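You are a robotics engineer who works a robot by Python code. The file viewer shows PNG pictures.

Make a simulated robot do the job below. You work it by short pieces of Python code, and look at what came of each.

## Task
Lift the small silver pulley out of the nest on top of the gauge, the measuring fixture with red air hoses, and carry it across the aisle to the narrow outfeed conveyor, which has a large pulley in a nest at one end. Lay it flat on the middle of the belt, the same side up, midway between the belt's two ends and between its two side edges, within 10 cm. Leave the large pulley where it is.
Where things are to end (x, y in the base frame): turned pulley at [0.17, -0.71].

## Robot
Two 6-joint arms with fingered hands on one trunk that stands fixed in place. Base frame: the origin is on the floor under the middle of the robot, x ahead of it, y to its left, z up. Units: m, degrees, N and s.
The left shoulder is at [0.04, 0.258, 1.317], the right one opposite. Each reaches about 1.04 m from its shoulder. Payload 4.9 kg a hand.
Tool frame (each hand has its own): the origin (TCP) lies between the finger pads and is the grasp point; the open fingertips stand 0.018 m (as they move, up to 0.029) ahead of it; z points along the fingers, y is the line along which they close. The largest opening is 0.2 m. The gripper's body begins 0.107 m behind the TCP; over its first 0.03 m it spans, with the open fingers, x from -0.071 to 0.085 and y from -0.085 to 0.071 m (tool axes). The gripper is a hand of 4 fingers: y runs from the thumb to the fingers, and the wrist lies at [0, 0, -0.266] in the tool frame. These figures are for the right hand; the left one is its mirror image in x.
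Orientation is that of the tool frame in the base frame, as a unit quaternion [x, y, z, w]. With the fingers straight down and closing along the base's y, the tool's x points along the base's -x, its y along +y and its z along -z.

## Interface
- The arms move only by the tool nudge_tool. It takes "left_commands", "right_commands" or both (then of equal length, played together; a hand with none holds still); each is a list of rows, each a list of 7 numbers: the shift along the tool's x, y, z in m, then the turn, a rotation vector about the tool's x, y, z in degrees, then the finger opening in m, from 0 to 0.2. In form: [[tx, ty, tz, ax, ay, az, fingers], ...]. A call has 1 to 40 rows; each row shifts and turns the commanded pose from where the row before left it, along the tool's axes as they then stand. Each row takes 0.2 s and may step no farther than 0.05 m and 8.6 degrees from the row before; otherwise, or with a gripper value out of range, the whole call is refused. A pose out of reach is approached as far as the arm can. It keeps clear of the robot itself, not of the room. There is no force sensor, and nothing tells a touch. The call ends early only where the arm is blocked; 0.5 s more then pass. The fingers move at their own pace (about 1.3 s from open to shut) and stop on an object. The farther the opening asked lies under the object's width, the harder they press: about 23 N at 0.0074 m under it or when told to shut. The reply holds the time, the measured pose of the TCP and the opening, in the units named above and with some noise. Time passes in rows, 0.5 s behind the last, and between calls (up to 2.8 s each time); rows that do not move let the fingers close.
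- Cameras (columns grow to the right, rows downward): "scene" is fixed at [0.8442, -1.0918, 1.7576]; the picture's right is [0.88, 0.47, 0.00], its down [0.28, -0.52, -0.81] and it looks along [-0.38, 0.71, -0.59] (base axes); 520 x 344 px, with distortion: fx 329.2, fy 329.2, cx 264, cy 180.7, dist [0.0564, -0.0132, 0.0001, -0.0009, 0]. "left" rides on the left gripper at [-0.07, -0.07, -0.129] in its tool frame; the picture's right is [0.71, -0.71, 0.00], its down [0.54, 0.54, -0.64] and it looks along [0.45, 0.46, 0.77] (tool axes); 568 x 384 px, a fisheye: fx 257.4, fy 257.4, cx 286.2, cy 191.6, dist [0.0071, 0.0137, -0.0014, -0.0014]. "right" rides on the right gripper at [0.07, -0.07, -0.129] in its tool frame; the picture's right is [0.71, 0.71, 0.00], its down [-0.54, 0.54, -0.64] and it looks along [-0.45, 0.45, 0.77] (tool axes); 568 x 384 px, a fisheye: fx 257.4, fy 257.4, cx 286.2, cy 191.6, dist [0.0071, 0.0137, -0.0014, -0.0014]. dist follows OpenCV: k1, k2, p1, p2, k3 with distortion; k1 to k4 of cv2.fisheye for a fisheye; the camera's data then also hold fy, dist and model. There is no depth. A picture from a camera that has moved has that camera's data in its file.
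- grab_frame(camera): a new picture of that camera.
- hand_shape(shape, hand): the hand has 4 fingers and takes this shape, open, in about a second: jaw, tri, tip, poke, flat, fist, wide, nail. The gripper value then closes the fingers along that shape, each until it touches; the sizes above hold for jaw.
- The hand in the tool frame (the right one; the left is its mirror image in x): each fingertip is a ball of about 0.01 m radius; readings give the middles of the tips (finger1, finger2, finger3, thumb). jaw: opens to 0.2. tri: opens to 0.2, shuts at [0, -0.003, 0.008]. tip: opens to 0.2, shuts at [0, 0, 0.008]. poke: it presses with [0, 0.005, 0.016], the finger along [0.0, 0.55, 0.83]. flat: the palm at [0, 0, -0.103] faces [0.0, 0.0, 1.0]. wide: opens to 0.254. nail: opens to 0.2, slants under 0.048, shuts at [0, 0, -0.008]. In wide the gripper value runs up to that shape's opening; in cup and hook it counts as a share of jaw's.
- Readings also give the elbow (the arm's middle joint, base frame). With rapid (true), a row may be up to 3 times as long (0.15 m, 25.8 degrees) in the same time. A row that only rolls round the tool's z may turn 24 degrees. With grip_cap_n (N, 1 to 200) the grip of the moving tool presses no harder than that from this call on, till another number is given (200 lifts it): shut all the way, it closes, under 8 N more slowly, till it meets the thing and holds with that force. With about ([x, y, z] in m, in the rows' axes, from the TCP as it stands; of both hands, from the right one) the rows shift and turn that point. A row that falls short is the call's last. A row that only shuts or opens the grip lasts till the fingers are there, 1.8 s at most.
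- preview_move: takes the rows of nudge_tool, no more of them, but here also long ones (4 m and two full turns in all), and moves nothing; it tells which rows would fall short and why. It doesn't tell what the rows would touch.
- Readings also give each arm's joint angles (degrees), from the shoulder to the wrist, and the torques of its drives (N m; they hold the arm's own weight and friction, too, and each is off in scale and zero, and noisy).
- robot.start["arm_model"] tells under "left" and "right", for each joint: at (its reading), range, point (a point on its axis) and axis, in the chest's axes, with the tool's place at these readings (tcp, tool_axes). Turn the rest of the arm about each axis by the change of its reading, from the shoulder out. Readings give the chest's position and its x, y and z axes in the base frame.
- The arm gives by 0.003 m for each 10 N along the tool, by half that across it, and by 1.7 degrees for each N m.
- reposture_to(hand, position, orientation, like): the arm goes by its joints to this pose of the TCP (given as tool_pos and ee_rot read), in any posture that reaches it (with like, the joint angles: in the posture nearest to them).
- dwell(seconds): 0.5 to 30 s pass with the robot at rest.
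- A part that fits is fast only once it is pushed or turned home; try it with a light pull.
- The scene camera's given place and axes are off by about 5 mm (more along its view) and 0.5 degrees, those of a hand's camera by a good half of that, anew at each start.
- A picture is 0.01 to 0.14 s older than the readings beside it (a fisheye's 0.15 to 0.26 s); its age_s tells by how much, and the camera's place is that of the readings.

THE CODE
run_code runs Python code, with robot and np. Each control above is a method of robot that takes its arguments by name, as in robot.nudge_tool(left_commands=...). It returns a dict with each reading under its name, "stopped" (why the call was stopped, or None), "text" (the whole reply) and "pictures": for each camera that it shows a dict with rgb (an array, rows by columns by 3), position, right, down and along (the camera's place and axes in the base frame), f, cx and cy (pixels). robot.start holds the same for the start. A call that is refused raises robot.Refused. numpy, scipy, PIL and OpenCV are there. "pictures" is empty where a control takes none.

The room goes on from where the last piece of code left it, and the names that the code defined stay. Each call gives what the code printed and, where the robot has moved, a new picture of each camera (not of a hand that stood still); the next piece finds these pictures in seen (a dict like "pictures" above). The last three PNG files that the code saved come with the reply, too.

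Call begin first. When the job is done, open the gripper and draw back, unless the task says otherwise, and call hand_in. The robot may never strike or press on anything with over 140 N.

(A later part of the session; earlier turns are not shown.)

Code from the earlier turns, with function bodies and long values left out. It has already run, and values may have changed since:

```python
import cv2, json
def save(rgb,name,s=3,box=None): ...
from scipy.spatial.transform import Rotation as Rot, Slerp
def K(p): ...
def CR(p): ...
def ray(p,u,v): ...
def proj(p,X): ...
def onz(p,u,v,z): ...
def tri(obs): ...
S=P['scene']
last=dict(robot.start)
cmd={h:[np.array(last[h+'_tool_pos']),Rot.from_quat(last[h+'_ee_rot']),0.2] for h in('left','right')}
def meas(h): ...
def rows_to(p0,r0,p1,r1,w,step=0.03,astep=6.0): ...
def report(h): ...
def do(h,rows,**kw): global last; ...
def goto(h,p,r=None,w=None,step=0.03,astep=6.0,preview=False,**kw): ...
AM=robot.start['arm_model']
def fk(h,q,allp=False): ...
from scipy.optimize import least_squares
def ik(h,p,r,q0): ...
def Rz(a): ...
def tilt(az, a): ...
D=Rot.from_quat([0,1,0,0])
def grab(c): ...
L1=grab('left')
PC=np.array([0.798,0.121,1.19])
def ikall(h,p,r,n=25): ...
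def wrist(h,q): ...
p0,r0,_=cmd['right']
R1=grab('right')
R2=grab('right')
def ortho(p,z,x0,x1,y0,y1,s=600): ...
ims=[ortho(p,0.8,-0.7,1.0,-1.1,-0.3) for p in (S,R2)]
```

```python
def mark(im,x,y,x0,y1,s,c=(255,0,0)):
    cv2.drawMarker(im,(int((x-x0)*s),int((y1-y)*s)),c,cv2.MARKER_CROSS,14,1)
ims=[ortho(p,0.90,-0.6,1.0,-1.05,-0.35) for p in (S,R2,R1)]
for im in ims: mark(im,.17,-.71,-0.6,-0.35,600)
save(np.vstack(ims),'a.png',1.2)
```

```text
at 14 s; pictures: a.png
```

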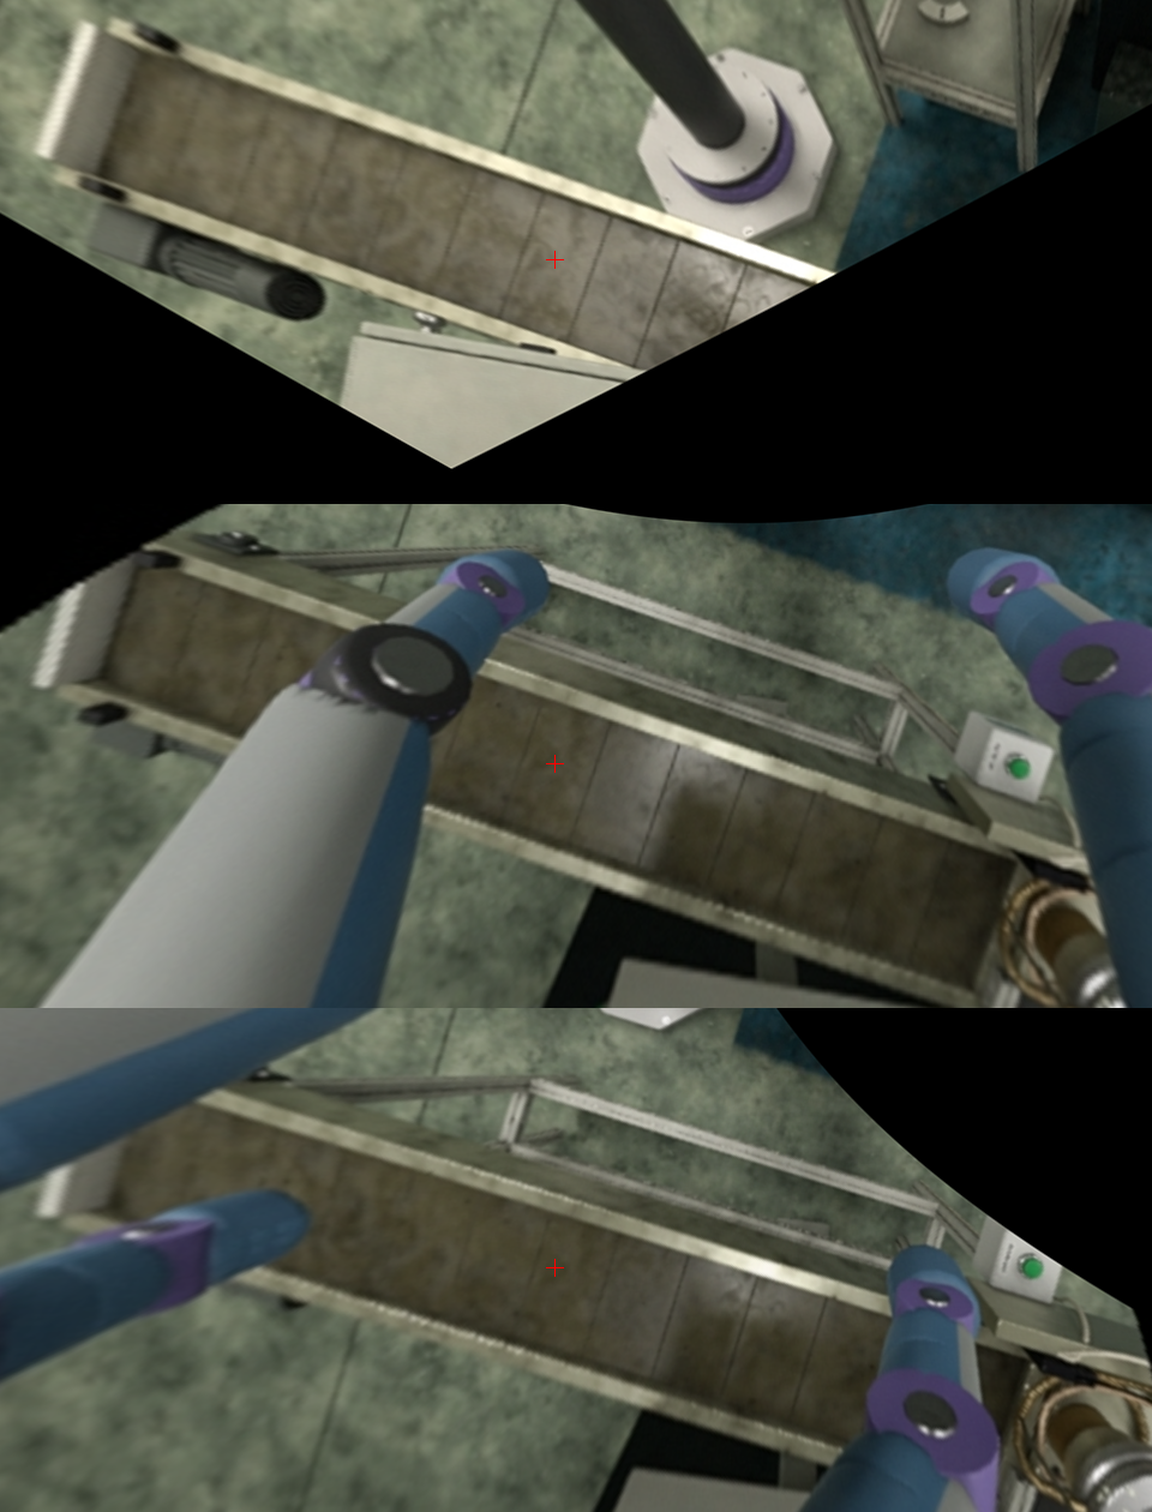

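```python
G=lambda az,a,camaz=None: tilt(az,a)*Rz((az if camaz is None else camaz)-225)*D
for name,p,r in [('grasp',PC,G(60,27)),('view',[0.6,-0.1,1.38],G(57,27)),('place60',[.17,-.71,.92],G(60,27)),('place0',[.17,-.71,.92],G(-18,27)),('place-60',[.17,-.71,.92],G(-60,27)),('place-108',[.17,-.71,.92],G(-108,27))]:
    sols,b=ikall('right',p,r,30)
    print(name,round(b,4))
    for q in sols: print('   ',q.round(0),fk('right',q,True)[2][3],fk('right',q,True)[2][5])
```

```text
grasp 0.0
    [  81.  -22.    0.   33.   50. -113.  137.] [ 0.386  -0.1166  1.2928] [0.7377 0.0165 1.4267]
view 0.1471
place60 0.1257
place0 0.2328
place-60 0.2049
place-108 0.1497
at 14 s; pictures: none, as the robot has not moved
```

```python
m=AM['right'];SH=np.array([0.04,-0.2581,1.317])
def ikw(h,W):
    out=[];rg=np.array(AM[h]['range'])[[0,1,3]]
    for s in ([0,30,60],[60,0,60],[0,70,90],[0,110,90],[0,140,90],[90,120,60],[-40,60,90],[120,60,60],[100,140,100]):
        f=lambda x: (wrist(h,[x[0],x[1],0,x[2],0,0,0])-W)*100
        r=least_squares(f,s,bounds=(rg[:,0],rg[:,1]))
        if np.linalg.norm(r.fun)<0.05 and not any(np.abs(r.x-o).max()<1 for o in out): out.append(r.x)
    return out
def ikfull(h,p,r):
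    W=np.array(p)-r.apply([0,0,0.2657]);sols=[]
    for x in ikw(h,W):
        for s in ([-90,100,0],[90,-100,0],[90,100,0],[-90,-100,0],[0,100,120],[0,-100,-120],[0,100,-120],[0,-100,120]):
            q,e=ik(h,np.array(p),r,[x[0],x[1],0,x[2],*s])
            if e<1e-3 and not any(np.abs(q-o).max()<2 for o in sols): sols.append(q)
    return sols
E90=fk('right',[0,90,0,90,0,0,0],True)[2][3];print('elbow at q2=90',E90)
for q4 in (30,60,90,120,140): print(q4,wrist('right',[0,90,0,q4,0,0,0]),np.linalg.norm(wrist('right',[0,90,0,q4,0,0,0])-E90))
ub=np.array([np.cos(np.radians(-18.4)),np.sin(np.radians(-18.4)),0])
for s in (0,0.03,0.06,0.09,0.12,0.15,0.2,0.25):
    T=np.array([.17,-.71,.925])+s*ub
    for az in (160,180):
        for a in np.arange(0,80,2):
            W=T-tilt(az,a).apply([0,0,-0.2657])
            if np.linalg.norm(W-E90)>0.399: print(s,T,az,a,W);break
p0,r0,_=cmd['right']
for sh in ('tri','tip','nail','jaw'):
    r=robot.hand_shape(shape=sh,hand='right');last.update(r);print(sh,r['right_width'],r['right_fingertips'])
    for w in (0.11,0.08):
        r=robot.nudge_tool(right_commands=[[0,0,0,0,0,0,w]]);last.update(r);print('   ',r['right_width'],r['right_fingertips'])
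cmd['right'][2]=0.08
```

```text
elbow at q2=90 [ 0.0728 -0.6312  1.3169]
30 [ 0.2433 -0.9922  1.317 ] 0.39922805139265505
60 [ 0.4009 -0.8586  1.317 ] 0.3992280513926548
90 [ 0.4706 -0.664   1.317 ] 0.39922805139265477
120 [ 0.4337 -0.4607  1.317 ] 0.3992280513926549
140 [ 0.3536 -0.3475  1.317 ] 0.39922805139265477
0 [ 0.17  -0.71   0.925] 160 52 [ 0.3667 -0.7816  1.0886]
0 [ 0.17  -0.71   0.925] 180 54 [ 0.385  -0.71    1.0812]
0.03 [ 0.1985 -0.7195  0.925 ] 160 46 [ 0.3781 -0.7848  1.1096]
0.03 [ 0.1985 -0.7195  0.925 ] 180 50 [ 0.402  -0.7195  1.0958]
0.06 [ 0.2269 -0.7289  0.925 ] 160 42 [ 0.394  -0.7897  1.1225]
0.06 [ 0.2269 -0.7289  0.925 ] 180 44 [ 0.4115 -0.7289  1.1161]
0.09 [ 0.2554 -0.7384  0.925 ] 160 36 [ 0.4022 -0.7918  1.14  ]
0.09 [ 0.2554 -0.7384  0.925 ] 180 38 [ 0.419  -0.7384  1.1344]
0.12 [ 0.2839 -0.7479  0.925 ] 160 30 [ 0.4087 -0.7933  1.1551]
0.12 [ 0.2839 -0.7479  0.925 ] 180 32 [ 0.4247 -0.7479  1.1503]
0.15 [ 0.3123 -0.7573  0.925 ] 160 24 [ 0.4139 -0.7943  1.1677]
0.15 [ 0.3123 -0.7573  0.925 ] 180 26 [ 0.4288 -0.7573  1.1638]
0.2 [ 0.3598 -0.7731  0.925 ] 160 14 [ 0.4202 -0.7951  1.1828]
0.2 [ 0.3598 -0.7731  0.925 ] 180 14 [ 0.4241 -0.7731  1.1828]
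0.25 [ 0.4072 -0.7889  0.925 ] 160 2 [ 0.4159 -0.7921  1.1905]
0.25 [ 0.4072 -0.7889  0.925 ] 180 4 [ 0.4258 -0.7889  1.1901]
tri 0.1999 [[0.1096, 0.0002, 0.008], [0.0002, 0.1098, 0.0082], [-0.1094, 0.0, 0.0079], [0.0002, -0.1099, 0.0084]]
    0.107 [[0.0631, -0.0007, 0.0086], [0.0004, 0.0636, 0.0085], [-0.0628, -0.0001, 0.0078], [0.0007, -0.0647, 0.0093]]
    0.0776 [[0.0435, 0.0008, 0.0067], [-0.0001, 0.044, 0.0057], [-0.0437, 0.0, 0.0051], [-0.0009, -0.0464, 0.0063]]
tip 0.192 [[0.1434, -0.0004, -0.0103], [0.0007, 0.1075, 0.0091], [-0.143, 0.0007, -0.0104], [0.0004, -0.1078, 0.0094]]
    0.1103 [[0.1441, -0.0004, -0.0121], [0.0003, 0.0651, 0.0076], [-0.1438, -0.0001, -0.0114], [-0.0002, -0.0651, 0.0085]]
    0.0775 [[0.1433, -0.0001, -0.0105], [0.0001, 0.0474, 0.0085], [-0.1428, 0.0, -0.0101], [-0.0007, -0.05, 0.0082]]
nail 0.1885 [[0.142, 0.0006, -0.0091], [0.0004, 0.1076, 0.0087], [-0.1418, 0.0005, -0.0091], [0.0005, -0.1084, 0.0082]]
    0.1099 [[0.1461, 0.0004, -0.0128], [0.0014, 0.0643, 0.0085], [-0.1458, -0.0003, -0.0125], [-0.0004, -0.0647, 0.0084]]
    0.0801 [[0.1441, 0.0004, -0.0131], [-0.0005, 0.0492, 0.0087], [-0.1458, -0.0003, -0.0125], [-0.0001, -0.0504, 0.0086]]
jaw 0.19 [[0.1109, -0.0008, 0.0083], [-0.0003, 0.1081, 0.0075], [-0.1105, 0.0001, 0.0079], [0.0002, -0.1085, 0.0091]]
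    0.1074 [[0.063, -0.0003, 0.0085], [0.0012, 0.0616, 0.0078], [-0.0622, 0.0007, 0.0085], [-0.0005, -0.0641, 0.0077]]
    0.0801 [[0.0499, -0.0003, 0.0073], [0.0002, 0.0487, 0.0075], [-0.0497, 0.0001, 0.0078], [-0.0005, -0.0499, 0.0079]]
at 32 s; pictures: scene, right
```

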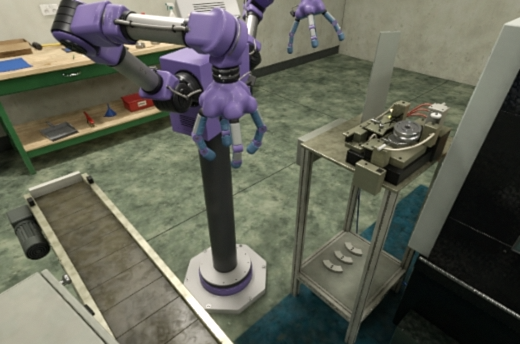

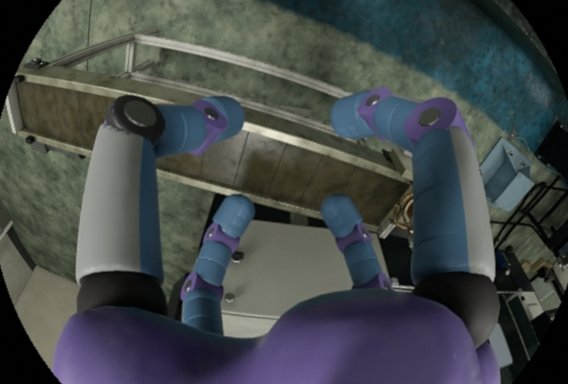

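```python
def prev(h,p,r):
    p0,r0,w=cmd[h]
    d=r0.inv().apply(np.array(p)-p0);rv=np.degrees((r0.inv()*r).as_rotvec())
    print(robot.preview_move(**{h+'_commands':[[*map(float,d),*map(float,rv),w]]})['text'])
prev('right',[.17,-.71,.93],cmd['right'][1])
def show(name,p,r):
    print(name)
    for q in ikfull('right',p,r): print('   ',q.round(0),'elbow',fk('right',q,True)[2][3],'wrist',fk('right',q,True)[2][5])
def tcp_for(C,r,rho=0.078): # pinch point midway between finger2 and finger3 tips
    return np.array(C)-r.apply([-rho/2,rho/2,0.008])
for a in (45,50,55,60):
    r=G(55,a);show('grasp %d'%a,tcp_for(PC,r),r)
    r=G(165,a);show('place %d'%a,tcp_for([.17,-.71,.93],r),r)
show('stage',[0.6,-0.3,1.35],G(40,55))
```

```text
right hand would fall short: row 1 (row 1: joint 6 at its end (1 is at the shoulder); short by 0.451 m and 0.0 degrees; no clear posture reaches the last pose from here)
right fingertips at the last pose, as now bent (base frame): [[0.205, -0.674, 0.922], [0.205, -0.744, 0.922], [0.135, -0.745, 0.922], [0.135, -0.674, 0.922]]
grasp 45
    [  70.  -23.    0.   51.   49. -103.  136.] elbow [ 0.3747 -0.1124  1.2329] wrist [ 0.7094 -0.0056  1.4225]
place 45
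grasp 50
    [  66.  -23.    0.   58.   50. -101.  134.] elbow [ 0.3668 -0.1134  1.2051] wrist [ 0.6981 -0.0217  1.4082]
place 50
grasp 55
    [ 61. -23.   0.  64.  51. -98. 132.] elbow [ 0.3581 -0.1148  1.1807] wrist [ 0.6876 -0.0368  1.3922]
place 55
grasp 60
    [ 57. -22.   0.  69.  52. -95. 129.] elbow [ 0.3486 -0.1166  1.1587] wrist [ 0.6779 -0.0506  1.3746]
place 60
stage
    [  46.   50.    0.  115. -134.  112.  -84.] elbow [ 0.233  -0.5453  1.1735] wrist [ 0.4333 -0.4399  1.5024]
    [  46.   50.    0.  115.  119. -112.  169.] elbow [ 0.233  -0.5452  1.1735] wrist [ 0.4333 -0.4399  1.5024]
    [  5. 130.   0. 115. -26.  36. -97.] elbow [ 0.0521 -0.5453  1.5571] wrist [ 0.4333 -0.4399  1.5024]
at 32 s; pictures: scene
```

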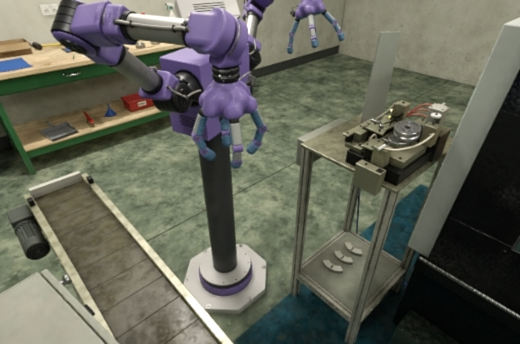

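```python
class Arm:
    def __init__(s,h):
        s.h=h;s.rg=np.array(AM[h]['range']);s.sg=-1 if h=='right' else 1
        s.SH=np.array([0.04,s.sg*0.2581,1.317])
        z=np.zeros(7);p,R,pts=fk(h,z,True);s.R0=R
        def axes(q):
            m=AM[h];R=np.eye(3);A=[]
            for i in range(7):
                a=np.array(m['axis'][i]);n=np.linalg.norm(a)
                if n<.5: A.append(a);continue
                a=a/n;A.append(R@a);R=R@Rot.from_rotvec(a*np.radians(q[i]-m['at'][i])).as_matrix()
            return A
        s.A=axes(z);s.E=pts[3]-s.SH;s.W=pts[5]-s.SH
        s.q4=np.linspace(-10,150,641);s.Ws=np.array([s.E+s.rot(3,q)@(s.W-s.E) for q in s.q4]);s.d=np.linalg.norm(s.Ws,axis=1)
        s.i0=np.argmax(s.d)
    def rot(s,i,q): return cv2.Rodrigues(s.A[i]*np.radians(q))[0]
    def sub(s,a,v,n,c): # angles with n.(Rot(a,t) v)=c
        vp=a*(a@v);A=n@(v-vp);B=n@np.cross(a,v);C=c-n@vp;L=np.hypot(A,B)
        if L<1e-9 or abs(C)>L: return []
        b=np.arctan2(B,A);g=np.arccos(C/L);return [(np.degrees(t)+180)%360-180 for t in (b+g,b-g)]
    def ang(s,a,u,v):
        u=u-a*(a@u);v=v-a*(a@v);return np.degrees(np.arctan2(a@np.cross(u,v),u@v))
    def ik(s,p,r,lim=True):
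        R=r.as_matrix();W=np.array(p)-R[:,2]*0.2657-s.SH;d=np.linalg.norm(W)
        if d>s.d[s.i0] or d<s.d[-1]: return []
        q4=np.interp(-d,-s.d[s.i0:],s.q4[s.i0:]);w=s.E+s.rot(3,q4)@(s.W-s.E);out=[]
        for q2 in s.sub(s.A[1],w,s.A[0],s.A[0]@W):
            q1=s.ang(s.A[0],s.rot(1,q2)@w,W)
            Ra=s.rot(0,q1)@s.rot(1,q2)@s.rot(3,q4);Rw=Ra.T@R@s.R0.T;t=Rw@s.A[6]
            for q6 in s.sub(s.A[5],s.A[6],s.A[4],s.A[4]@t):
                q5=s.ang(s.A[4],s.rot(5,q6)@s.A[6],t);R7=(s.rot(4,q5)@s.rot(5,q6)).T@Rw
                q7=np.degrees(Rot.from_matrix(R7).as_rotvec()@s.A[6])
                q=np.array([q1,q2,0,q4,q5,q6,q7])
                if not lim or s.margin(q)>=0: out.append(q)
        return out
    def margin(s,q):
        i=[0,1,3,4,5,6];return np.min(np.minimum(q-s.rg[:,0],s.rg[:,1]-q)[i])
RA=Arm('right')
print(RA.ik([0.6,-0.3,1.35],G(40,55)))
for mode in ('four','pinch'):
  for sft in (0,0.03,0.06,0.09,0.12):
    C=np.array([.17,-.71,.928])+sft*ub;txt=[]
    for a in range(20,95,5):
        azs=[]
        for az in range(0,360,5):
            r=G(az,a);p=tcp_for(C,r,0.078 if mode=='pinch' else 0)
            if any(abs(q[5])<160 for q in RA.ik(p,r,False)): azs.append(az)
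        if azs: txt.append(f'{a}:{azs[0]}..{azs[-1]}({len(azs)})')
    print(mode,sft,txt)
```

```text
[array([  4.9413, 129.6841,   0.    , 114.7653, -25.6481,  35.5991, -97.2965]), array([  45.5405,   50.32  ,    0.    ,  114.7653, -134.4294,  111.9473,  -83.7754]), array([  45.5405,   50.32  ,    0.    ,  114.7653,  118.6369, -111.9534,  169.2875])]
four 0 ['55:110..175(14)', '60:90..200(23)', '65:75..215(20)', '70:60..230(22)', '75:50..245(23)', '80:40..255(24)', '85:25..270(28)', '90:10..290(33)']
four 0.03 ['50:110..180(15)', '55:95..200(22)', '60:80..215(23)', '65:70..230(21)', '70:60..240(21)', '75:50..250(22)', '80:40..260(24)', '85:30..275(27)', '90:15..285(30)']
four 0.06 ['45:110..185(16)', '50:95..205(23)', '55:80..215(28)', '60:70..225(21)', '65:65..235(20)', '70:55..245(20)', '75:45..255(22)', '80:35..265(23)', '85:30..275(24)', '90:15..290(28)']
four 0.09 ['35:140..160(5)', '40:110..190(17)', '45:95..205(23)', '50:85..220(28)', '55:75..230(22)', '60:65..235(19)', '65:60..245(20)', '70:50..255(21)', '75:45..260(21)', '80:35..270(23)', '85:25..280(25)', '90:15..290(27)']
four 0.12 ['30:130..170(9)', '35:105..195(19)', '40:95..210(24)', '45:85..220(28)', '50:75..230(22)', '55:65..240(21)', '60:60..245(19)', '65:55..250(19)', '70:45..260(20)', '75:40..265(20)', '80:35..275(22)', '85:25..285(24)', '90:15..290(26)']
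pinch 0 ['65:125..165(9)', '70:135..190(12)', '75:150..210(13)', '80:160..225(14)', '85:165..235(15)', '90:40..245(18)']
pinch 0.03 ['60:115..175(13)', '65:95..195(16)', '70:145..210(14)', '75:155..225(15)', '80:60..235(16)', '85:50..245(18)', '90:40..250(19)']
pinch 0.06 ['55:115..180(14)', '60:95..200(22)', '65:85..215(17)', '70:155..225(15)', '75:65..235(17)', '80:55..245(18)', '85:45..250(19)', '90:40..255(19)']
pinch 0.09 ['50:115..185(15)', '55:95..205(23)', '60:85..215(20)', '65:75..225(17)', '70:65..235(18)', '75:60..245(17)', '80:50..250(18)', '85:45..260(19)', '90:35..265(20)']
pinch 0.12 ['40:150..150(1)', '45:110..190(17)', '50:95..205(23)', '55:85..220(28)', '60:75..230(20)', '65:70..235(17)', '70:60..245(18)', '75:55..250(18)', '80:50..260(19)', '85:40..265(20)', '90:35..270(20)']
at 32 s; pictures: none, as the robot has not moved
```

```python
def show(name,p,r,lim=False):
    print(name)
    for q in RA.ik(p,r,lim): 
        if RA.rg[1,0]-3<q[1]<RA.rg[1,1]:
            pts=fk('right',q,True)[2];print('   ',q.round(0),'m',round(RA.margin(q),1),'elbow',pts[3],'wrist',pts[5])
for az in (55,65,75,85):
    r=G(az,62);show('grasp az%d'%az,tcp_for(PC,r),r)
for az in (145,162,180):
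    r=G(az,62);show('place az%d'%az,tcp_for(np.array([.17,-.71,.93])+0.03*ub,r),r)
for p,az in (([0.65,-0.1,1.33],60),([0.6,-0.2,1.33],65),([0.55,-0.25,1.3],80)):
    show('stage',p,G(az,62))
```

```text
grasp az55
    [  56.  -22.    0.   70.  177.   94. -109.] m -12.9 elbow [ 0.3446 -0.1174  1.1505] wrist [ 0.6743 -0.0557  1.3672]
    [ 56. -22.   0.  70.  53. -94. 127.] m 0.9 elbow [ 0.3446 -0.1174  1.1505] wrist [ 0.6742 -0.0558  1.3672]
grasp az65
    [  61.  -18.    0.   62. -173.   97. -118.] m -9.0 elbow [ 0.365  -0.1412  1.172 ] wrist [ 0.7068 -0.0745  1.3672]
    [ 61. -18.   0.  62.  66. -97. 121.] m 4.8 elbow [ 0.365  -0.1412  1.172 ] wrist [ 0.7068 -0.0746  1.3672]
grasp az75
    [  67.  -15.    0.   51. -165.  100. -129.] m -0.6 elbow [ 0.3841 -0.16    1.2062] wrist [ 0.7422 -0.0874  1.3672]
    [  67.  -15.    0.   51.   77. -100.  113.] m 7.8 elbow [ 0.3841 -0.16    1.2062] wrist [ 0.7422 -0.0874  1.3672]
grasp az85
    [  77.  -13.    0.   32. -157.  103. -142.] m 6.8 elbow [ 0.4014 -0.1738  1.2659] wrist [ 0.7792 -0.0939  1.3672]
    [  77.  -13.    0.   32.   87. -103.  102.] m 10.0 elbow [ 0.4014 -0.1738  1.2659] wrist [ 0.7792 -0.094   1.3672]
place az145
    [ -59.  107.    0.   58. -105.  145.   72.] m 7.1 elbow [ 0.1502 -0.615   1.3452] wrist [ 0.3752 -0.8433  1.1072]
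    [ -59.  107.    0.   58. -169. -145.    8.] m -4.6 elbow [ 0.1502 -0.615   1.3452] wrist [ 0.3752 -0.8433  1.1072]
place az162
    [ -51.  106.    0.   68. -118.  142.   72.] m 14.5 elbow [ 0.142  -0.6164  1.3563] wrist [ 0.4037 -0.7862  1.1072]
    [ -51.  106.    0.   68.  173. -142.    2.] m -8.7 elbow [ 0.142  -0.6164  1.3563] wrist [ 0.4037 -0.7862  1.1072]
place az180
    [ -41.  101.    0.   81. -143.  148.   65.] m 16.4 elbow [ 0.1098 -0.6248  1.3475] wrist [ 0.4142 -0.7195  1.1072]
    [ -41.  101.    0.   81.  157. -148.    5.] m 7.2 elbow [ 0.1098 -0.6248  1.3475] wrist [ 0.4142 -0.7195  1.1072]
stage
    [  50.    9.    0.  107. -165.  129. -111.] m -1.0 elbow [ 0.3426 -0.3159  1.1039] wrist [ 0.5327 -0.3032  1.4547]
    [  50.    9.    0.  107.  107. -129.  162.] m 10.5 elbow [ 0.3426 -0.3159  1.1039] wrist [ 0.5327 -0.3032  1.4547]
stage
    [ -12.  146.    0.  108.   24.   55. -162.] m 0.6 elbow [ 0.1383 -0.4644  1.6137] wrist [ 0.5009 -0.4126  1.4547]
    [ -12.  146.    0.  108. -127.  -55.   47.] m 0.6 elbow [ 0.1383 -0.4644  1.6137] wrist [ 0.5009 -0.4126  1.4548]
    [  46.   34.    0.  108. -131.  117. -105.] m 33.3 elbow [ 0.2851 -0.4643  1.1228] wrist [ 0.5009 -0.4126  1.4547]
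    [  46.   34.    0.  108.  128. -117.  153.] m 19.1 elbow [ 0.2851 -0.4643  1.1228] wrist [ 0.5009 -0.4126  1.4547]
stage
    [ -14.  135.    0.  103.    1.   73. -169.] m 3.3 elbow [ 0.1372 -0.523   1.5634] wrist [ 0.5093 -0.481   1.4247]
    [ -14.  135.    0.  103. -139.  -73.   52.] m 12.2 elbow [ 0.1372 -0.523   1.5634] wrist [ 0.5093 -0.4811  1.4247]
    [  40.   45.    0.  103. -111.  119. -123.] m 40.8 elbow [ 0.235  -0.5229  1.1377] wrist [ 0.5093 -0.481   1.4247]
    [  40.   45.    0.  103.  150. -119.  138.] m 14.2 elbow [ 0.235  -0.5229  1.1377] wrist [ 0.5093 -0.4811  1.4247]
at 32 s; pictures: none, as the robot has not moved
```

```python
for mode in ('four','pinch'):
  for sft in (0,0.02,0.04,0.06,0.09,0.12,0.16,0.2):
    C=np.array([.17,-.71,.928])+sft*ub;txt=[]
    for a in range(20,75,4):
        azs=[]
        for az in range(90,280,4):
            r=G(az,a);p=tcp_for(C,r,0.078 if mode=='pinch' else 0)
            if any(abs(q[5])<160 and q[1]<89 for q in RA.ik(p,r,False)): azs.append(az)
        if azs: txt.append(f'{a}:{azs[0]}..{azs[-1]}({len(azs)})')
    print(mode,sft,txt)
```

```text
four 0 ['52:138..150(4)', '56:106..110(2)', '60:90..94(2)']
four 0.02 ['52:110..182(3)', '56:94..98(2)']
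four 0.04 ['48:114..182(4)', '52:98..198(3)', '56:90..90(1)', '60:222..222(1)']
four 0.06 ['44:114..182(6)', '48:98..198(4)', '52:90..210(3)']
four 0.09 ['36:130..170(11)', '40:110..190(7)', '44:98..206(5)', '48:90..214(3)', '52:222..222(1)', '56:230..230(1)', '60:238..238(1)', '64:242..246(2)', '68:250..250(1)', '72:254..258(2)']
four 0.12 ['32:118..182(17)', '36:102..198(10)', '40:94..210(7)', '44:90..218(4)', '48:222..226(2)', '52:230..234(2)', '56:238..238(1)', '60:242..246(2)', '64:246..250(2)', '68:250..258(3)', '72:254..262(3)']
four 0.16 ['24:118..186(18)', '28:102..202(22)', '32:94..214(13)', '36:90..222(8)', '40:90..230(6)', '44:226..234(3)', '48:230..242(4)', '52:238..246(3)', '56:242..250(3)', '60:246..254(3)', '64:246..258(4)', '68:246..266(6)', '72:246..270(7)']
four 0.2 ['20:98..210(29)', '24:90..218(28)', '28:90..226(16)', '32:90..234(11)', '36:90..238(8)', '40:226..242(5)', '44:230..246(5)', '48:234..254(6)', '52:238..258(6)', '56:238..258(6)', '60:242..262(6)', '64:242..266(7)', '68:238..274(10)', '72:238..278(11)']
pinch 0 []
pinch 0.02 []
pinch 0.04 []
pinch 0.06 []
pinch 0.09 ['48:122..178(2)', '52:106..106(1)', '56:94..94(1)']
pinch 0.12 ['44:114..118(2)', '48:102..102(1)', '52:90..214(3)', '56:222..222(1)', '60:230..230(1)']
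pinch 0.16 ['36:114..190(7)', '40:102..206(5)', '44:90..214(4)', '48:90..222(2)', '52:230..230(1)', '56:234..234(1)', '60:242..242(1)', '64:246..246(1)', '68:250..250(1)', '72:254..258(2)']
pinch 0.2 ['28:114..194(21)', '32:98..210(11)', '36:90..222(8)', '40:90..230(6)', '44:226..234(3)', '48:230..238(3)', '52:234..246(4)', '56:238..250(4)', '60:242..254(4)', '64:246..258(4)', '68:246..262(5)', '72:246..266(6)']
at 32 s; pictures: none, as the robot has not moved
```

```python
for p,az in (([0.6,-0.25,1.35],80),([0.7,-0.1,1.36],85),([0.76,0.03,1.36],85),([0.78,0.09,1.35],85)):
    show('view',p,G(az,62))
def repost(h,p,r,like):
    res=robot.reposture_to(hand=h,position=[float(x) for x in p],orientation=[float(x) for x in r.as_quat()],like=[float(x) for x in like])
    last.update(res);cmd[h]=[np.array(p,float),r,cmd[h][2]];report(h);pm,rm=meas(h);print('  err',pm-p,np.degrees((rm.inv()*r).magnitude()))
p=[0.6,-0.25,1.35];r=G(80,62)
q=[q for q in RA.ik(p,r) if q[1]<90 and q[5]>0][0]
q0=np.array(last['right_joint angles'])
for t in np.linspace(0,1,9):
    pp,RR,pts=fk('right',q0+(q-q0)*t,True);print(pp,RR[:,2],pts[3])
```

```text
view
    [ -20.  146.    0.   91.    8.   84. -174.] m -2.2 elbow [ 0.1788 -0.4672  1.595 ] wrist [ 0.5593 -0.481   1.4747]
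    [ -20.  146.    0.   91. -123.  -84.   55.] m 1.1 elbow [ 0.1788 -0.4672  1.595 ] wrist [ 0.5593 -0.4811  1.4748]
    [  54.   34.    0.   91. -131.  136. -132.] m 28.1 elbow [ 0.3101 -0.4672  1.1632] wrist [ 0.5593 -0.481   1.4747]
    [  54.   34.    0.   91.  151. -136.  150.] m 13.2 elbow [ 0.3101 -0.4672  1.1632] wrist [ 0.5593 -0.4811  1.4747]
view
    [  68.    8.    0.   71. -161.  142. -145.] m 3.1 elbow [ 0.394  -0.311   1.2066] wrist [ 0.6796 -0.3337  1.4847]
    [  68.    8.    0.   71.  130. -142.  146.] m 21.7 elbow [ 0.394  -0.311   1.2066] wrist [ 0.6796 -0.3337  1.4847]
view
    [  76.   -5.    0.   52. -163.  126. -141.] m 0.9 elbow [ 0.4091 -0.2265  1.2618] wrist [ 0.7396 -0.2037  1.4847]
    [  76.   -5.    0.   52.  106. -126.  128.] m 18.2 elbow [ 0.4091 -0.2265  1.2618] wrist [ 0.7396 -0.2037  1.4847]
view
    [  81.   -9.    0.   41. -161.  116. -139.] m 3.2 elbow [ 0.4086 -0.1967  1.2919] wrist [ 0.7596 -0.1437  1.4747]
    [  81.   -9.    0.   41.   96. -116.  118.] m 13.5 elbow [ 0.4086 -0.1967  1.2919] wrist [ 0.7596 -0.1437  1.4747]
[ 0.4376 -0.4979  1.3368] [ 0.0008 -0.002  -1.    ] [ 0.0398 -0.5252  1.5796]
[ 0.4413 -0.5143  1.3275] [ 0.0848  0.1308 -0.9878] [ 0.0274 -0.5754  1.5157]
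[ 0.4527 -0.519   1.3135] [ 0.1594  0.2624 -0.9517] [ 0.031  -0.6104  1.4439]
[ 0.4722 -0.5101  1.2988] [ 0.2187  0.3901 -0.8944] [ 0.0514 -0.6287  1.3703]
[ 0.4986 -0.4864  1.2881] [ 0.2576  0.5113 -0.8199] [ 0.0875 -0.6293  1.3012]
[ 0.5292 -0.4476  1.2854] [ 0.272   0.6228 -0.7335] [ 0.1364 -0.6123  1.2423]
[ 0.5597 -0.3942  1.2939] [ 0.2596  0.7218 -0.6416] [ 0.1935 -0.5784  1.198 ]
[ 0.5852 -0.3275  1.3154] [ 0.2195  0.805  -0.5512] [ 0.2535 -0.5292  1.1713]
[ 0.6  -0.25  1.35] [ 0.1534  0.8695 -0.4694] [ 0.3101 -0.4672  1.1632]
at 32 s; pictures: none, as the robot has not moved
```

```python
goto('right',None,w=0.14)
repost('right',p,r,q)
RA_=grab('right');save(RA_['rgb'],'a.png',2.5)
```

```text
right t 33.4 pos [ 0.4384 -0.4984  1.3371] z [ 0.0026 -0.0011 -1.    ] y [ 0.7061 -0.7081  0.0026] w 0.1389 q [7.2, 134.4, 0.0, 100.3, -80.6, 109.4, -162.8] stopped None
  err [0.0007 0.     0.    ] 0.17
right t 40.7 pos [ 0.6004 -0.2508  1.3504] z [ 0.1573  0.8701 -0.4671] y [ 0.6393 -0.4502 -0.6234] w 0.1391 q [-20.5, 145.9, 0.0, 91.2, -123.4, -84.1, 54.5] stopped None
  err [ 0.0004 -0.0008  0.0004] 0.2711765392442611
at 41 s; pictures: scene, right, a.png
```

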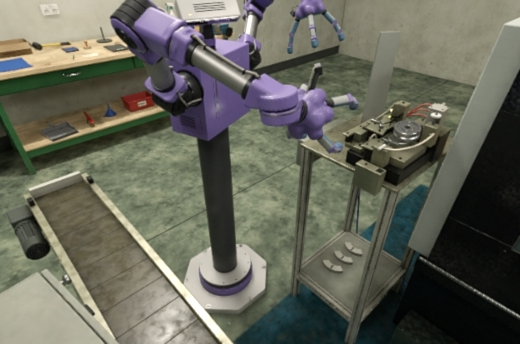

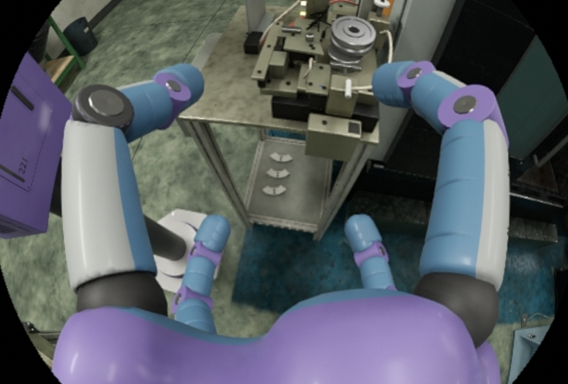

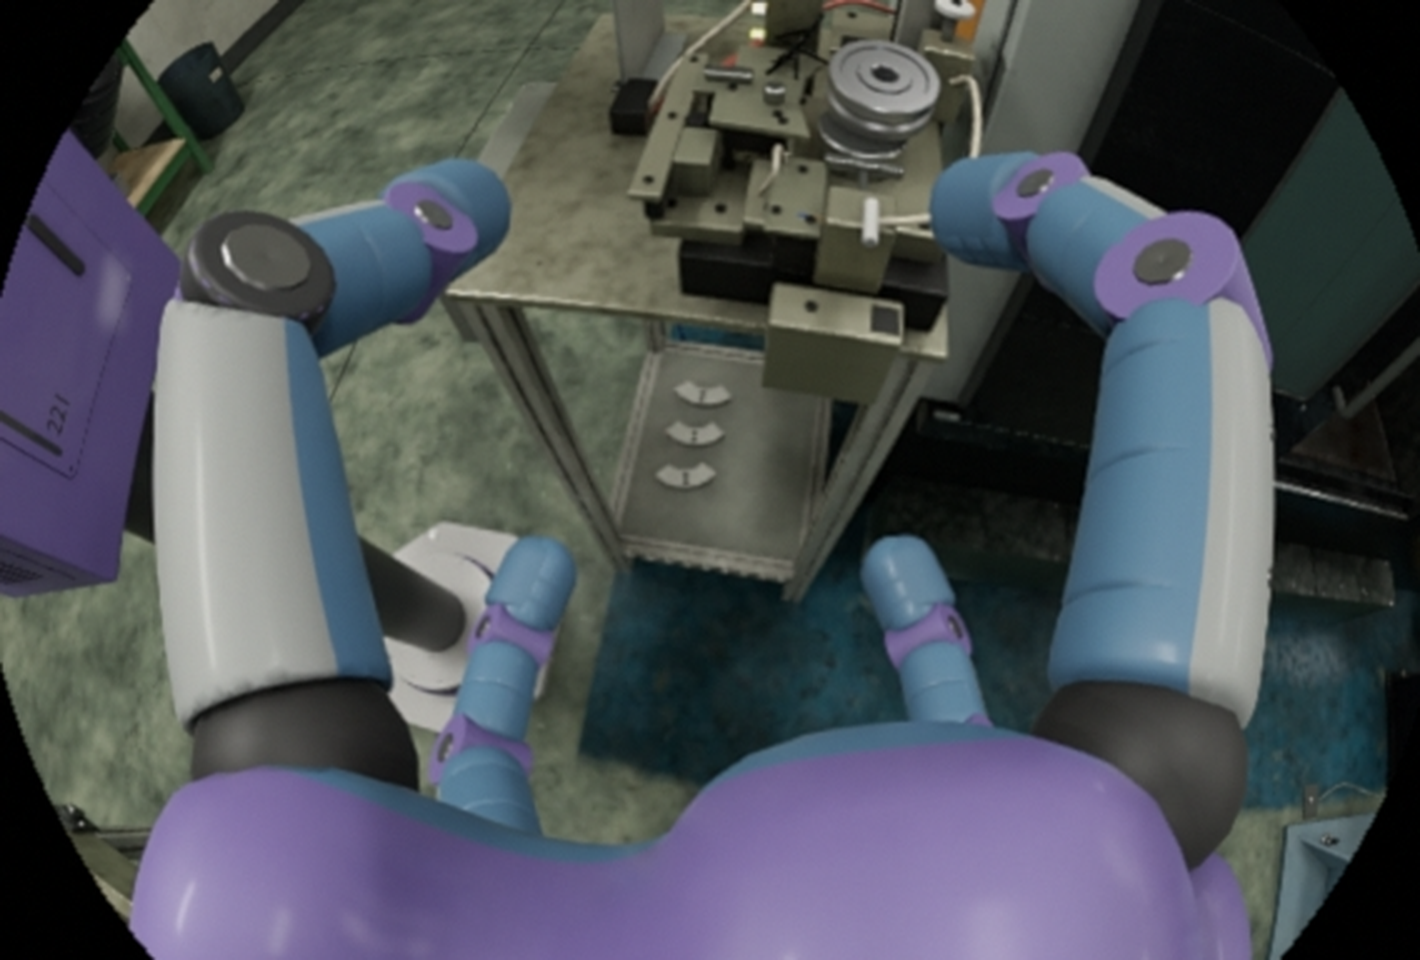

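```python
print(q);print(last['text'])
save(RA_['rgb'],'a.png',9,(280,0,410,110))
for nm,p,r in [('grasp az75',tcp_for(PC,G(75,62)),G(75,62)),('grasp az60',tcp_for(PC,G(60,62)),G(60,62)),('place162',tcp_for(np.array([.17,-.71,.93])+0.03*ub,G(162,62)),G(162,62)),('place180',tcp_for(np.array([.17,-.71,.93])+0.03*ub,G(180,62)),G(180,62))]:
    print(nm);prev('right',p,r)
print(tri([(S,320+615/7,70+400/7),(L1,688/2.5,563/2.5),(RA_,884/2.5,73/2.5)]))
```

```text
[  54.2807   34.0852    0.       91.1646 -131.2014  135.9051 -131.7517]
time_s: 40.7
left_tool_pos: [0.3284, 0.3648, 1.3967]
left_ee_rot: [0.97, 0.172, 0.151, 0.088]
left_width: 0.1999
left_shape: jaw
left_fingertips: [[-0.1094, 0.0005, 0.0085], [0.0009, 0.1098, 0.0093], [0.1097, 0.0002, 0.0083], [0.0001, -0.1101, 0.0078]]
left_joint angles: [44.3, 124.5, 0.0, 125.7, -77.1, 108.6, 105.4]
left_joint torques: [1.44, 13.66, -0.26, -10.34, -0.19, -0.49, -0.06]
left_elbow: [-0.0832, 0.5651, 1.4914]
right_tool_pos: [0.6004, -0.2508, 1.3504]
right_ee_rot: [0.817, 0.257, 0.24, -0.457]
right_width: 0.1391
right_shape: jaw
right_fingertips: [[0.0793, -0.0005, 0.0083], [0.0, 0.0784, 0.0077], [-0.0801, 0.0001, 0.0077], [0.0001, -0.079, 0.0079]]
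right_joint angles: [-20.5, 145.9, 0.0, 91.2, -123.4, -84.1, 54.5]
right_joint torques: [21.39, 9.77, -0.5, -11.09, 1.46, 0.39, -0.11]
right_elbow: [0.1775, -0.4674, 1.5987]
chest position: [-0.0006, -0.0009, 1.317]
chest axes: [[1.0, 0.0, 0.0], [0.0, 1.0, 0.0], [0.0, 0.0, 1.0]]
grasp az75
right hand would fall short: row 1 (row 1: joint 2 at its end (1 is at the shoulder); short by 0.445 m and 4.0 degrees; another posture of the arm reaches the last pose)
right fingertips at the last pose, as now bent (base frame): [[0.866, 0.157, 1.289], [0.852, 0.106, 1.189], [0.743, 0.135, 1.189], [0.758, 0.186, 1.288]]
grasp az60
right hand would fall short: row 1 (row 1: joint 2 at its end (1 is at the shoulder); short by 0.445 m and 20.0 degrees; another posture of the arm reaches the last pose)
right fingertips at the last pose, as now bent (base frame): [[0.873, 0.138, 1.289], [0.846, 0.093, 1.189], [0.749, 0.149, 1.189], [0.776, 0.194, 1.288]]
place162
right hand would fall short: row 1 (row 1: joint 4 at its end (1 is at the shoulder); short by 0.097 m and 10.0 degrees; another posture of the arm reaches the last pose)
right fingertips at the last pose, as now bent (base frame): [[0.166, -0.649, 1.029], [0.216, -0.666, 0.929], [0.182, -0.773, 0.929], [0.132, -0.757, 1.028]]
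place180
right hand would fall short: row 1 (row 1: joint 4 at its end (1 is at the shoulder); short by 0.154 m and 21.0 degrees; another posture of the arm reaches the last pose)
right fingertips at the last pose, as now bent (base frame): [[0.146, -0.663, 1.029], [0.199, -0.664, 0.929], [0.199, -0.776, 0.929], [0.146, -0.775, 1.028]]
(array([0.8015, 0.1207, 1.2066]), [0.0085, 0.0017, 0.008])
at 41 s; pictures: scene, a.png
```

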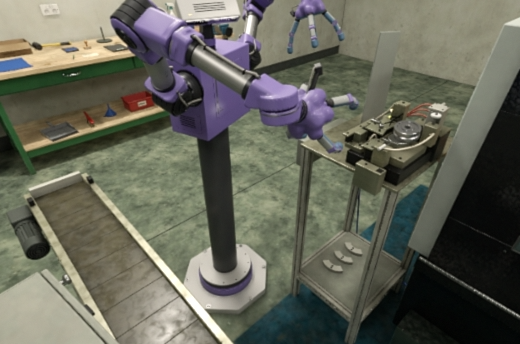

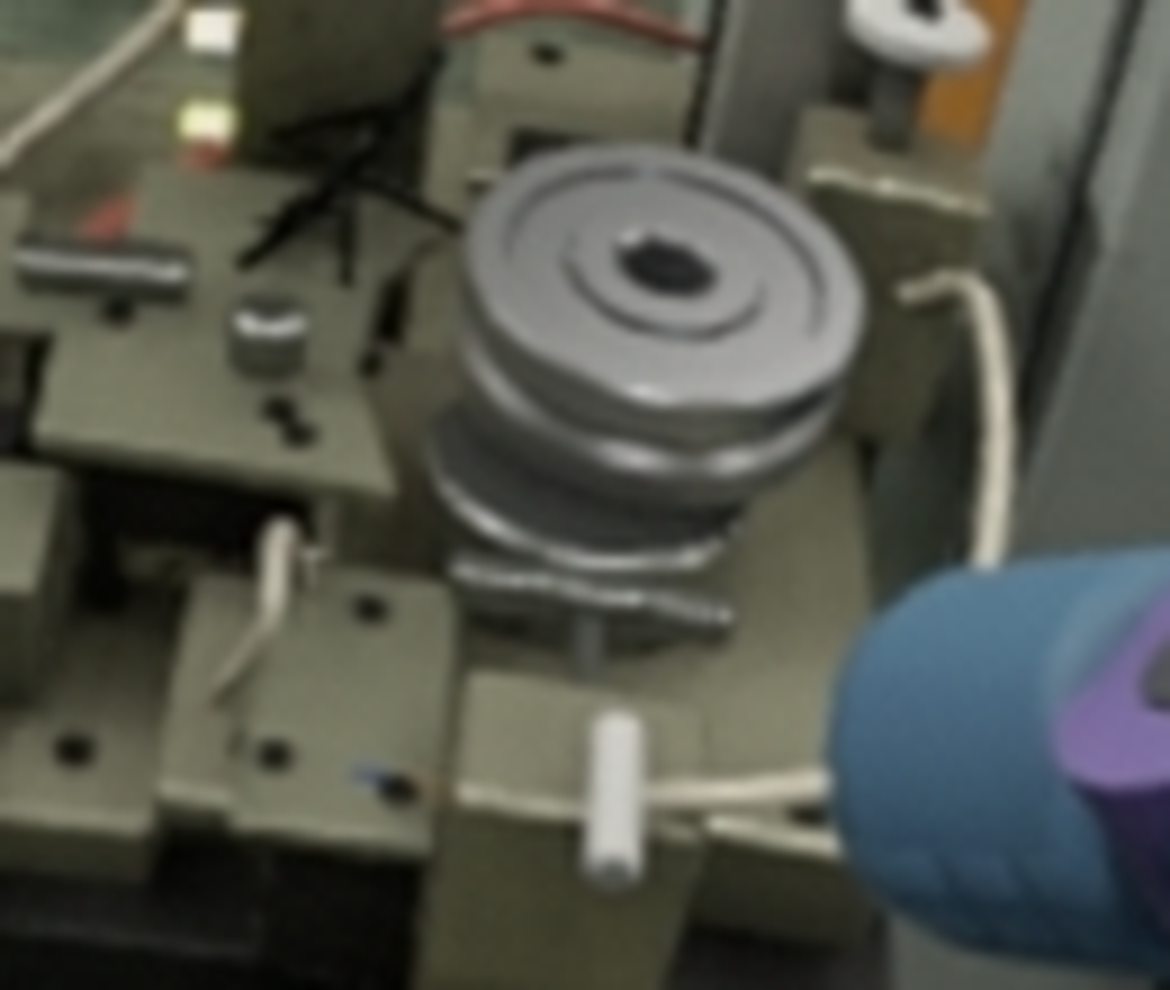

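```python
def pose(C,az,a=62,rho=0.078):
    r=G(az,a);return tcp_for(C,r,rho),r
WP=[([0.80,0.12,1.19],72),([0.80,0.12,1.27],72),([0.74,-0.08,1.27],72),([0.62,-0.25,1.22],80),([0.52,-0.36,1.15],90),([0.47,-0.40,1.12],100),([0.42,-0.47,1.10],115),([0.36,-0.55,1.08],135),([0.30,-0.63,1.05],155),([0.27,-0.72,1.02],175),([0.24,-0.73,0.98],175),([0.20,-0.72,0.93],175)]
for C,az in WP: show(str((C,az)),*pose(C,az))
```

```text
([0.8, 0.12, 1.19], 72)
    [  65.  -16.    0.   54. -167.   99. -125.] m -2.6 elbow [ 0.3796 -0.156   1.1963] wrist [ 0.7333 -0.0852  1.3672]
    [ 65. -16.   0.  54.  74. -99. 115.] m 7.1 elbow [ 0.3796 -0.156   1.1963] wrist [ 0.7333 -0.0852  1.3672]
([0.8, 0.12, 1.27], 72)
    [  74.  -15.    0.   50. -166.  102. -123.] m -2.4 elbow [ 0.3948 -0.1593  1.2489] wrist [ 0.7333 -0.0852  1.4472]
    [  74.  -15.    0.   50.   77. -102.  121.] m 7.7 elbow [ 0.3948 -0.1593  1.2489] wrist [ 0.7333 -0.0852  1.4472]
([0.74, -0.08, 1.27], 72)
    [  62.    3.    0.   76. -162.  125. -129.] m 1.5 elbow [ 0.3846 -0.2783  1.1716] wrist [ 0.6734 -0.2852  1.4472]
    [  62.    3.    0.   76.  105. -125.  139.] m 26.1 elbow [ 0.3846 -0.2783  1.1716] wrist [ 0.6733 -0.2852  1.4472]
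([0.62, -0.25, 1.22], 80)
    [  47.   31.    0.   91. -132.  130. -135.] m 31.8 elbow [ 0.2945 -0.4508  1.121 ] wrist [ 0.5826 -0.4625  1.3972]
    [  47.   31.    0.   91.  142. -130.  139.] m 22.0 elbow [ 0.2945 -0.4508  1.121 ] wrist [ 0.5826 -0.4625  1.3972]
([0.52, -0.36, 1.15], 90)
    [-25. 123.   0.  94. -19.  89. 176.] m -4.1 elbow [ 0.1555 -0.5696  1.49  ] wrist [ 0.52   -0.5758  1.3272]
    [ -25.  123.    0.   94. -146.  -89.   49.] m 18.1 elbow [ 0.1555 -0.5696  1.49  ] wrist [ 0.52   -0.5758  1.3272]
    [  27.   57.    0.   94. -102.  125. -151.] m 20.5 elbow [ 0.1628 -0.5695  1.1489] wrist [ 0.52   -0.5758  1.3272]
    [  27.   57.    0.   94.  166. -125.  116.] m -1.8 elbow [ 0.1628 -0.5695  1.1489] wrist [ 0.52   -0.5758  1.3272]
([0.47, -0.4, 1.12], 100)
    [-25. 117.   0.  91. -34. 103. 166.] m 6.0 elbow [ 0.1422 -0.5902  1.4569] wrist [ 0.5075 -0.6125  1.2972]
    [ -25.  117.    0.   91. -150. -103.   50.] m 13.9 elbow [ 0.1422 -0.5902  1.4569] wrist [ 0.5075 -0.6125  1.2972]
    [  20.   63.    0.   91. -102.  137. -172.] m 0.4 elbow [ 0.1301 -0.5901  1.1689] wrist [ 0.5075 -0.6125  1.2972]
    [  20.   63.    0.   91. -179. -137.  112.] m -15.2 elbow [ 0.1301 -0.5901  1.1689] wrist [ 0.5075 -0.6125  1.2972]
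([0.42, -0.47, 1.1], 115)
    [-32. 118.   0.  82. -55. 127. 139.] m 29.5 elbow [ 0.158  -0.589   1.4468] wrist [ 0.5112 -0.6656  1.2772]
    [ -32.  118.    0.   82. -144. -127.   50.] m 20.1 elbow [ 0.158  -0.589   1.4468] wrist [ 0.5112 -0.6656  1.2772]
([0.36, -0.55, 1.08], 135)
    [-38. 119.   0.  75. -90. 155.  97.] m 9.0 elbow [ 0.1768 -0.585   1.4383] wrist [ 0.5126 -0.7026  1.2572]
    [ -38.  119.    0.   75. -137. -155.   50.] m 9.0 elbow [ 0.1768 -0.585   1.4383] wrist [ 0.5126 -0.7026  1.2572]
([0.3, -0.63, 1.05], 155)
    [ -40.  116.    0.   74. -130.  174.   59.] m -10.0 elbow [ 0.1704 -0.5936  1.4206] wrist [ 0.4955 -0.7212  1.2272]
    [ -40.  116.    0.   74. -142. -174.   47.] m -10.0 elbow [ 0.1704 -0.5936  1.4206] wrist [ 0.4955 -0.7212  1.2272]
([0.27, -0.72, 1.02], 175)
    [ -45.  116.    0.   71. -132.  155.   55.] m 9.3 elbow [ 0.1781 -0.5942  1.4077] wrist [ 0.4849 -0.7388  1.1972]
    [ -45.  116.    0.   71.  180. -155.    6.] m -15.6 elbow [ 0.1781 -0.5942  1.4077] wrist [ 0.485  -0.7388  1.1972]
([0.24, -0.73, 0.98], 175)
    [ -47.  111.    0.   72. -129.  147.   62.] m 16.8 elbow [ 0.1611 -0.6057  1.3864] wrist [ 0.4549 -0.7488  1.1572]
    [ -47.  111.    0.   72.  170. -147.    1.] m -5.8 elbow [ 0.1611 -0.6057  1.3864] wrist [ 0.455  -0.7488  1.1572]
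([0.2, -0.72, 0.93], 175)
    [ -45.  104.    0.   77. -132.  143.   69.] m 20.7 elbow [ 0.1267 -0.6203  1.3567] wrist [ 0.4149 -0.7388  1.1072]
    [ -45.  104.    0.   77.  160. -143.    1.] m 3.7 elbow [ 0.1267 -0.6203  1.3567] wrist [ 0.415  -0.7388  1.1072]
at 41 s; pictures: none, as the robot has not moved
```

```python
def Cw(W,az,a=62,rho=0.078):
    r=G(az,a);return np.array(W)+r.apply([-rho/2,rho/2,0.008+0.2657])
WP=[([0.80,0.12,1.19],70),([0.80,0.12,1.27],70),([0.74,-0.08,1.27],65),(Cw([0.55,-0.4,1.38],40),40),(Cw([0.50,-0.5,1.33],10),10),(Cw([0.475,-0.58,1.30],0),0),(Cw([0.47,-0.54,1.30],-30),-30),(Cw([0.465,-0.5,1.30],-60),-60),(Cw([0.48,-0.5,1.28],-90),-90),(Cw([0.47,-0.55,1.22],-125),-125),(Cw([0.46,-0.62,1.18],-155),-155),([0.24,-0.72,0.98],-180),([0.20,-0.72,0.93],-180)]
for C,az in WP: show(str((np.array(C).round(2),az)),*pose(C,az))
```

```text
(array([0.8 , 0.12, 1.19]), 70)
    [  64.  -16.    0.   57. -168.   98. -123.] m -4.2 elbow [ 0.3758 -0.1524  1.189 ] wrist [ 0.7262 -0.0827  1.3672]
    [ 64. -16.   0.  57.  72. -98. 117.] m 6.6 elbow [ 0.3758 -0.1524  1.189 ] wrist [ 0.7262 -0.0828  1.3672]
(array([0.8 , 0.12, 1.27]), 70)
    [  73.  -16.    0.   53. -168.  101. -120.] m -4.2 elbow [ 0.3922 -0.1559  1.241 ] wrist [ 0.7262 -0.0827  1.4472]
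    [  73.  -16.    0.   53.   75. -101.  123.] m 7.1 elbow [ 0.3922 -0.1559  1.241 ] wrist [ 0.7262 -0.0828  1.4472]
(array([ 0.74, -0.08,  1.27]), 65)
    [  59.    2.    0.   83. -166.  122. -121.] m -1.8 elbow [ 0.3772 -0.2723  1.1546] wrist [ 0.6488 -0.2755  1.4472]
    [  59.    2.    0.   83.   98. -122.  142.] m 25.2 elbow [ 0.3772 -0.2723  1.1546] wrist [ 0.6488 -0.2756  1.4472]
(array([ 0.72, -0.26,  1.2 ]), 40)
    [  41.   27.    0.  103. -151.  101.  -95.] m 12.8 elbow [ 0.2822 -0.4247  1.0849] wrist [ 0.55 -0.4   1.38]
    [  41.   27.    0.  103.   92. -101.  148.] m 24.2 elbow [ 0.2822 -0.4247  1.0849] wrist [ 0.55 -0.4   1.38]
(array([ 0.71, -0.46,  1.15]), 10)
    [ -21.  126.    0.  105. -170.    5.   65.] m -5.8 elbow [ 0.149  -0.5597  1.5105] wrist [ 0.5  -0.5   1.33]
    [ -21.  126.    0.  105.   13.   -5. -113.] m 20.9 elbow [ 0.149  -0.5597  1.5105] wrist [ 0.5  -0.5   1.33]
    [  24.   54.    0.  105. -144.   71.  -60.] m 20.4 elbow [ 0.1598 -0.5596  1.1298] wrist [ 0.5  -0.5   1.33]
    [ 24.  54.   0. 105.  76. -71. 159.] m 12.7 elbow [ 0.1598 -0.5596  1.1298] wrist [ 0.5  -0.5   1.33]
(array([ 0.69, -0.58,  1.12]), 0)
    [ -12.  102.    0.  101. -119.   20.  -12.] m 43.0 elbow [ 0.0881 -0.6226  1.3885] wrist [ 0.475 -0.58   1.3  ]
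    [-12. 102.   0. 101.  71. -20. 178.] m -6.0 elbow [ 0.0881 -0.6226  1.3885] wrist [ 0.475 -0.58   1.3  ]
    [   7.   78.    0.  101. -128.   45.  -39.] m 36.1 elbow [ 0.0823 -0.6226  1.2418] wrist [ 0.475 -0.58   1.3  ]
    [  7.  78.   0. 101.  75. -45. 164.] m 8.0 elbow [ 0.0823 -0.6226  1.2418] wrist [ 0.475 -0.58   1.3  ]
(array([ 0.66, -0.65,  1.12]), -30)
    [ -12.  105.    0.  106. -159.   52.   26.] m 5.1 elbow [ 0.0927 -0.6185  1.4044] wrist [ 0.47 -0.54  1.3 ]
    [ -12.  105.    0.  106.   48.  -52. -127.] m 37.5 elbow [ 0.0927 -0.6185  1.4044] wrist [ 0.47 -0.54  1.3 ]
    [   8.   75.    0.  106. -169.   70.  -10.] m -5.2 elbow [ 0.0857 -0.6185  1.2256] wrist [ 0.47 -0.54  1.3 ]
    [   8.   75.    0.  106.   50.  -70. -151.] m 21.3 elbow [ 0.0857 -0.6185  1.2256] wrist [ 0.47 -0.54  1.3 ]
(array([ 0.57, -0.69,  1.12]), -60)
    [ -15.  111.    0.  111. -167.   87.   35.] m -3.1 elbow [ 0.1055 -0.6069  1.4369] wrist [ 0.465 -0.5    1.3  ]
    [-15. 111.   0. 111.  63. -87. -94.] m 32.6 elbow [ 0.1055 -0.6069  1.4369] wrist [ 0.465 -0.5    1.3  ]
    [ 10.  69.   0. 111. 158. 110. -10.] m 5.9 elbow [ 0.0958 -0.6068  1.1922] wrist [ 0.465 -0.5    1.3  ]
    [  10.   69.    0.  111.   49. -110. -119.] m 32.6 elbow [ 0.0958 -0.6068  1.1922] wrist [ 0.465 -0.5    1.3  ]
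(array([ 0.48, -0.72,  1.1 ]), -90)
    [ -23.  119.    0.  109. -162.  110.   45.] m 2.5 elbow [ 0.1404 -0.5837  1.4725] wrist [ 0.48 -0.5   1.28]
    [ -23.  119.    0.  109.   90. -110.  -64.] m 27.8 elbow [ 0.1404 -0.5837  1.4725] wrist [ 0.48 -0.5   1.28]
    [ 13.  61.   0. 109. 114. 153. -32.] m 11.1 elbow [ 0.1131 -0.5837  1.1468] wrist [ 0.48 -0.5   1.28]
    [  13.   61.    0.  109.   62. -153.  -83.] m 11.1 elbow [ 0.1131 -0.5837  1.1468] wrist [ 0.48 -0.5   1.28]
(array([ 0.35, -0.73,  1.04]), -125)
    [ -27.  110.    0.  104. -169.  142.   44.] m -5.2 elbow [ 0.1282 -0.6078  1.4181] wrist [ 0.47 -0.55  1.22]
    [ -27.  110.    0.  104.  121. -142.  -26.] m 22.4 elbow [ 0.1282 -0.6078  1.4181] wrist [ 0.47 -0.55  1.22]
(array([ 0.26, -0.71,  1.  ]), -155)
    [ -30.  104.    0.   95. -172.  163.   42.] m -7.6 elbow [ 0.1147 -0.6196  1.3804] wrist [ 0.46 -0.62  1.18]
    [ -30.  104.    0.   95.  156. -163.   10.] m 0.8 elbow [ 0.1147 -0.6196  1.3804] wrist [ 0.46 -0.62  1.18]
(array([ 0.24, -0.72,  0.98]), -180)
    [ -42.  109.    0.   78. -136.  149.   61.] m 14.9 elbow [ 0.1479 -0.61    1.3864] wrist [ 0.4558 -0.72    1.1572]
    [ -42.  109.    0.   78.  166. -149.    3.] m -1.9 elbow [ 0.1479 -0.61    1.3864] wrist [ 0.4558 -0.72    1.1572]
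(array([ 0.2 , -0.72,  0.93]), -180)
    [ -42.  102.    0.   80. -140.  146.   67.] m 18.3 elbow [ 0.1149 -0.6235  1.3512] wrist [ 0.4158 -0.72    1.1072]
    [ -42.  102.    0.   80.  156. -146.    3.] m 7.6 elbow [ 0.1149 -0.6235  1.3512] wrist [ 0.4158 -0.72    1.1072]
at 41 s; pictures: none, as the robot has not moved
```

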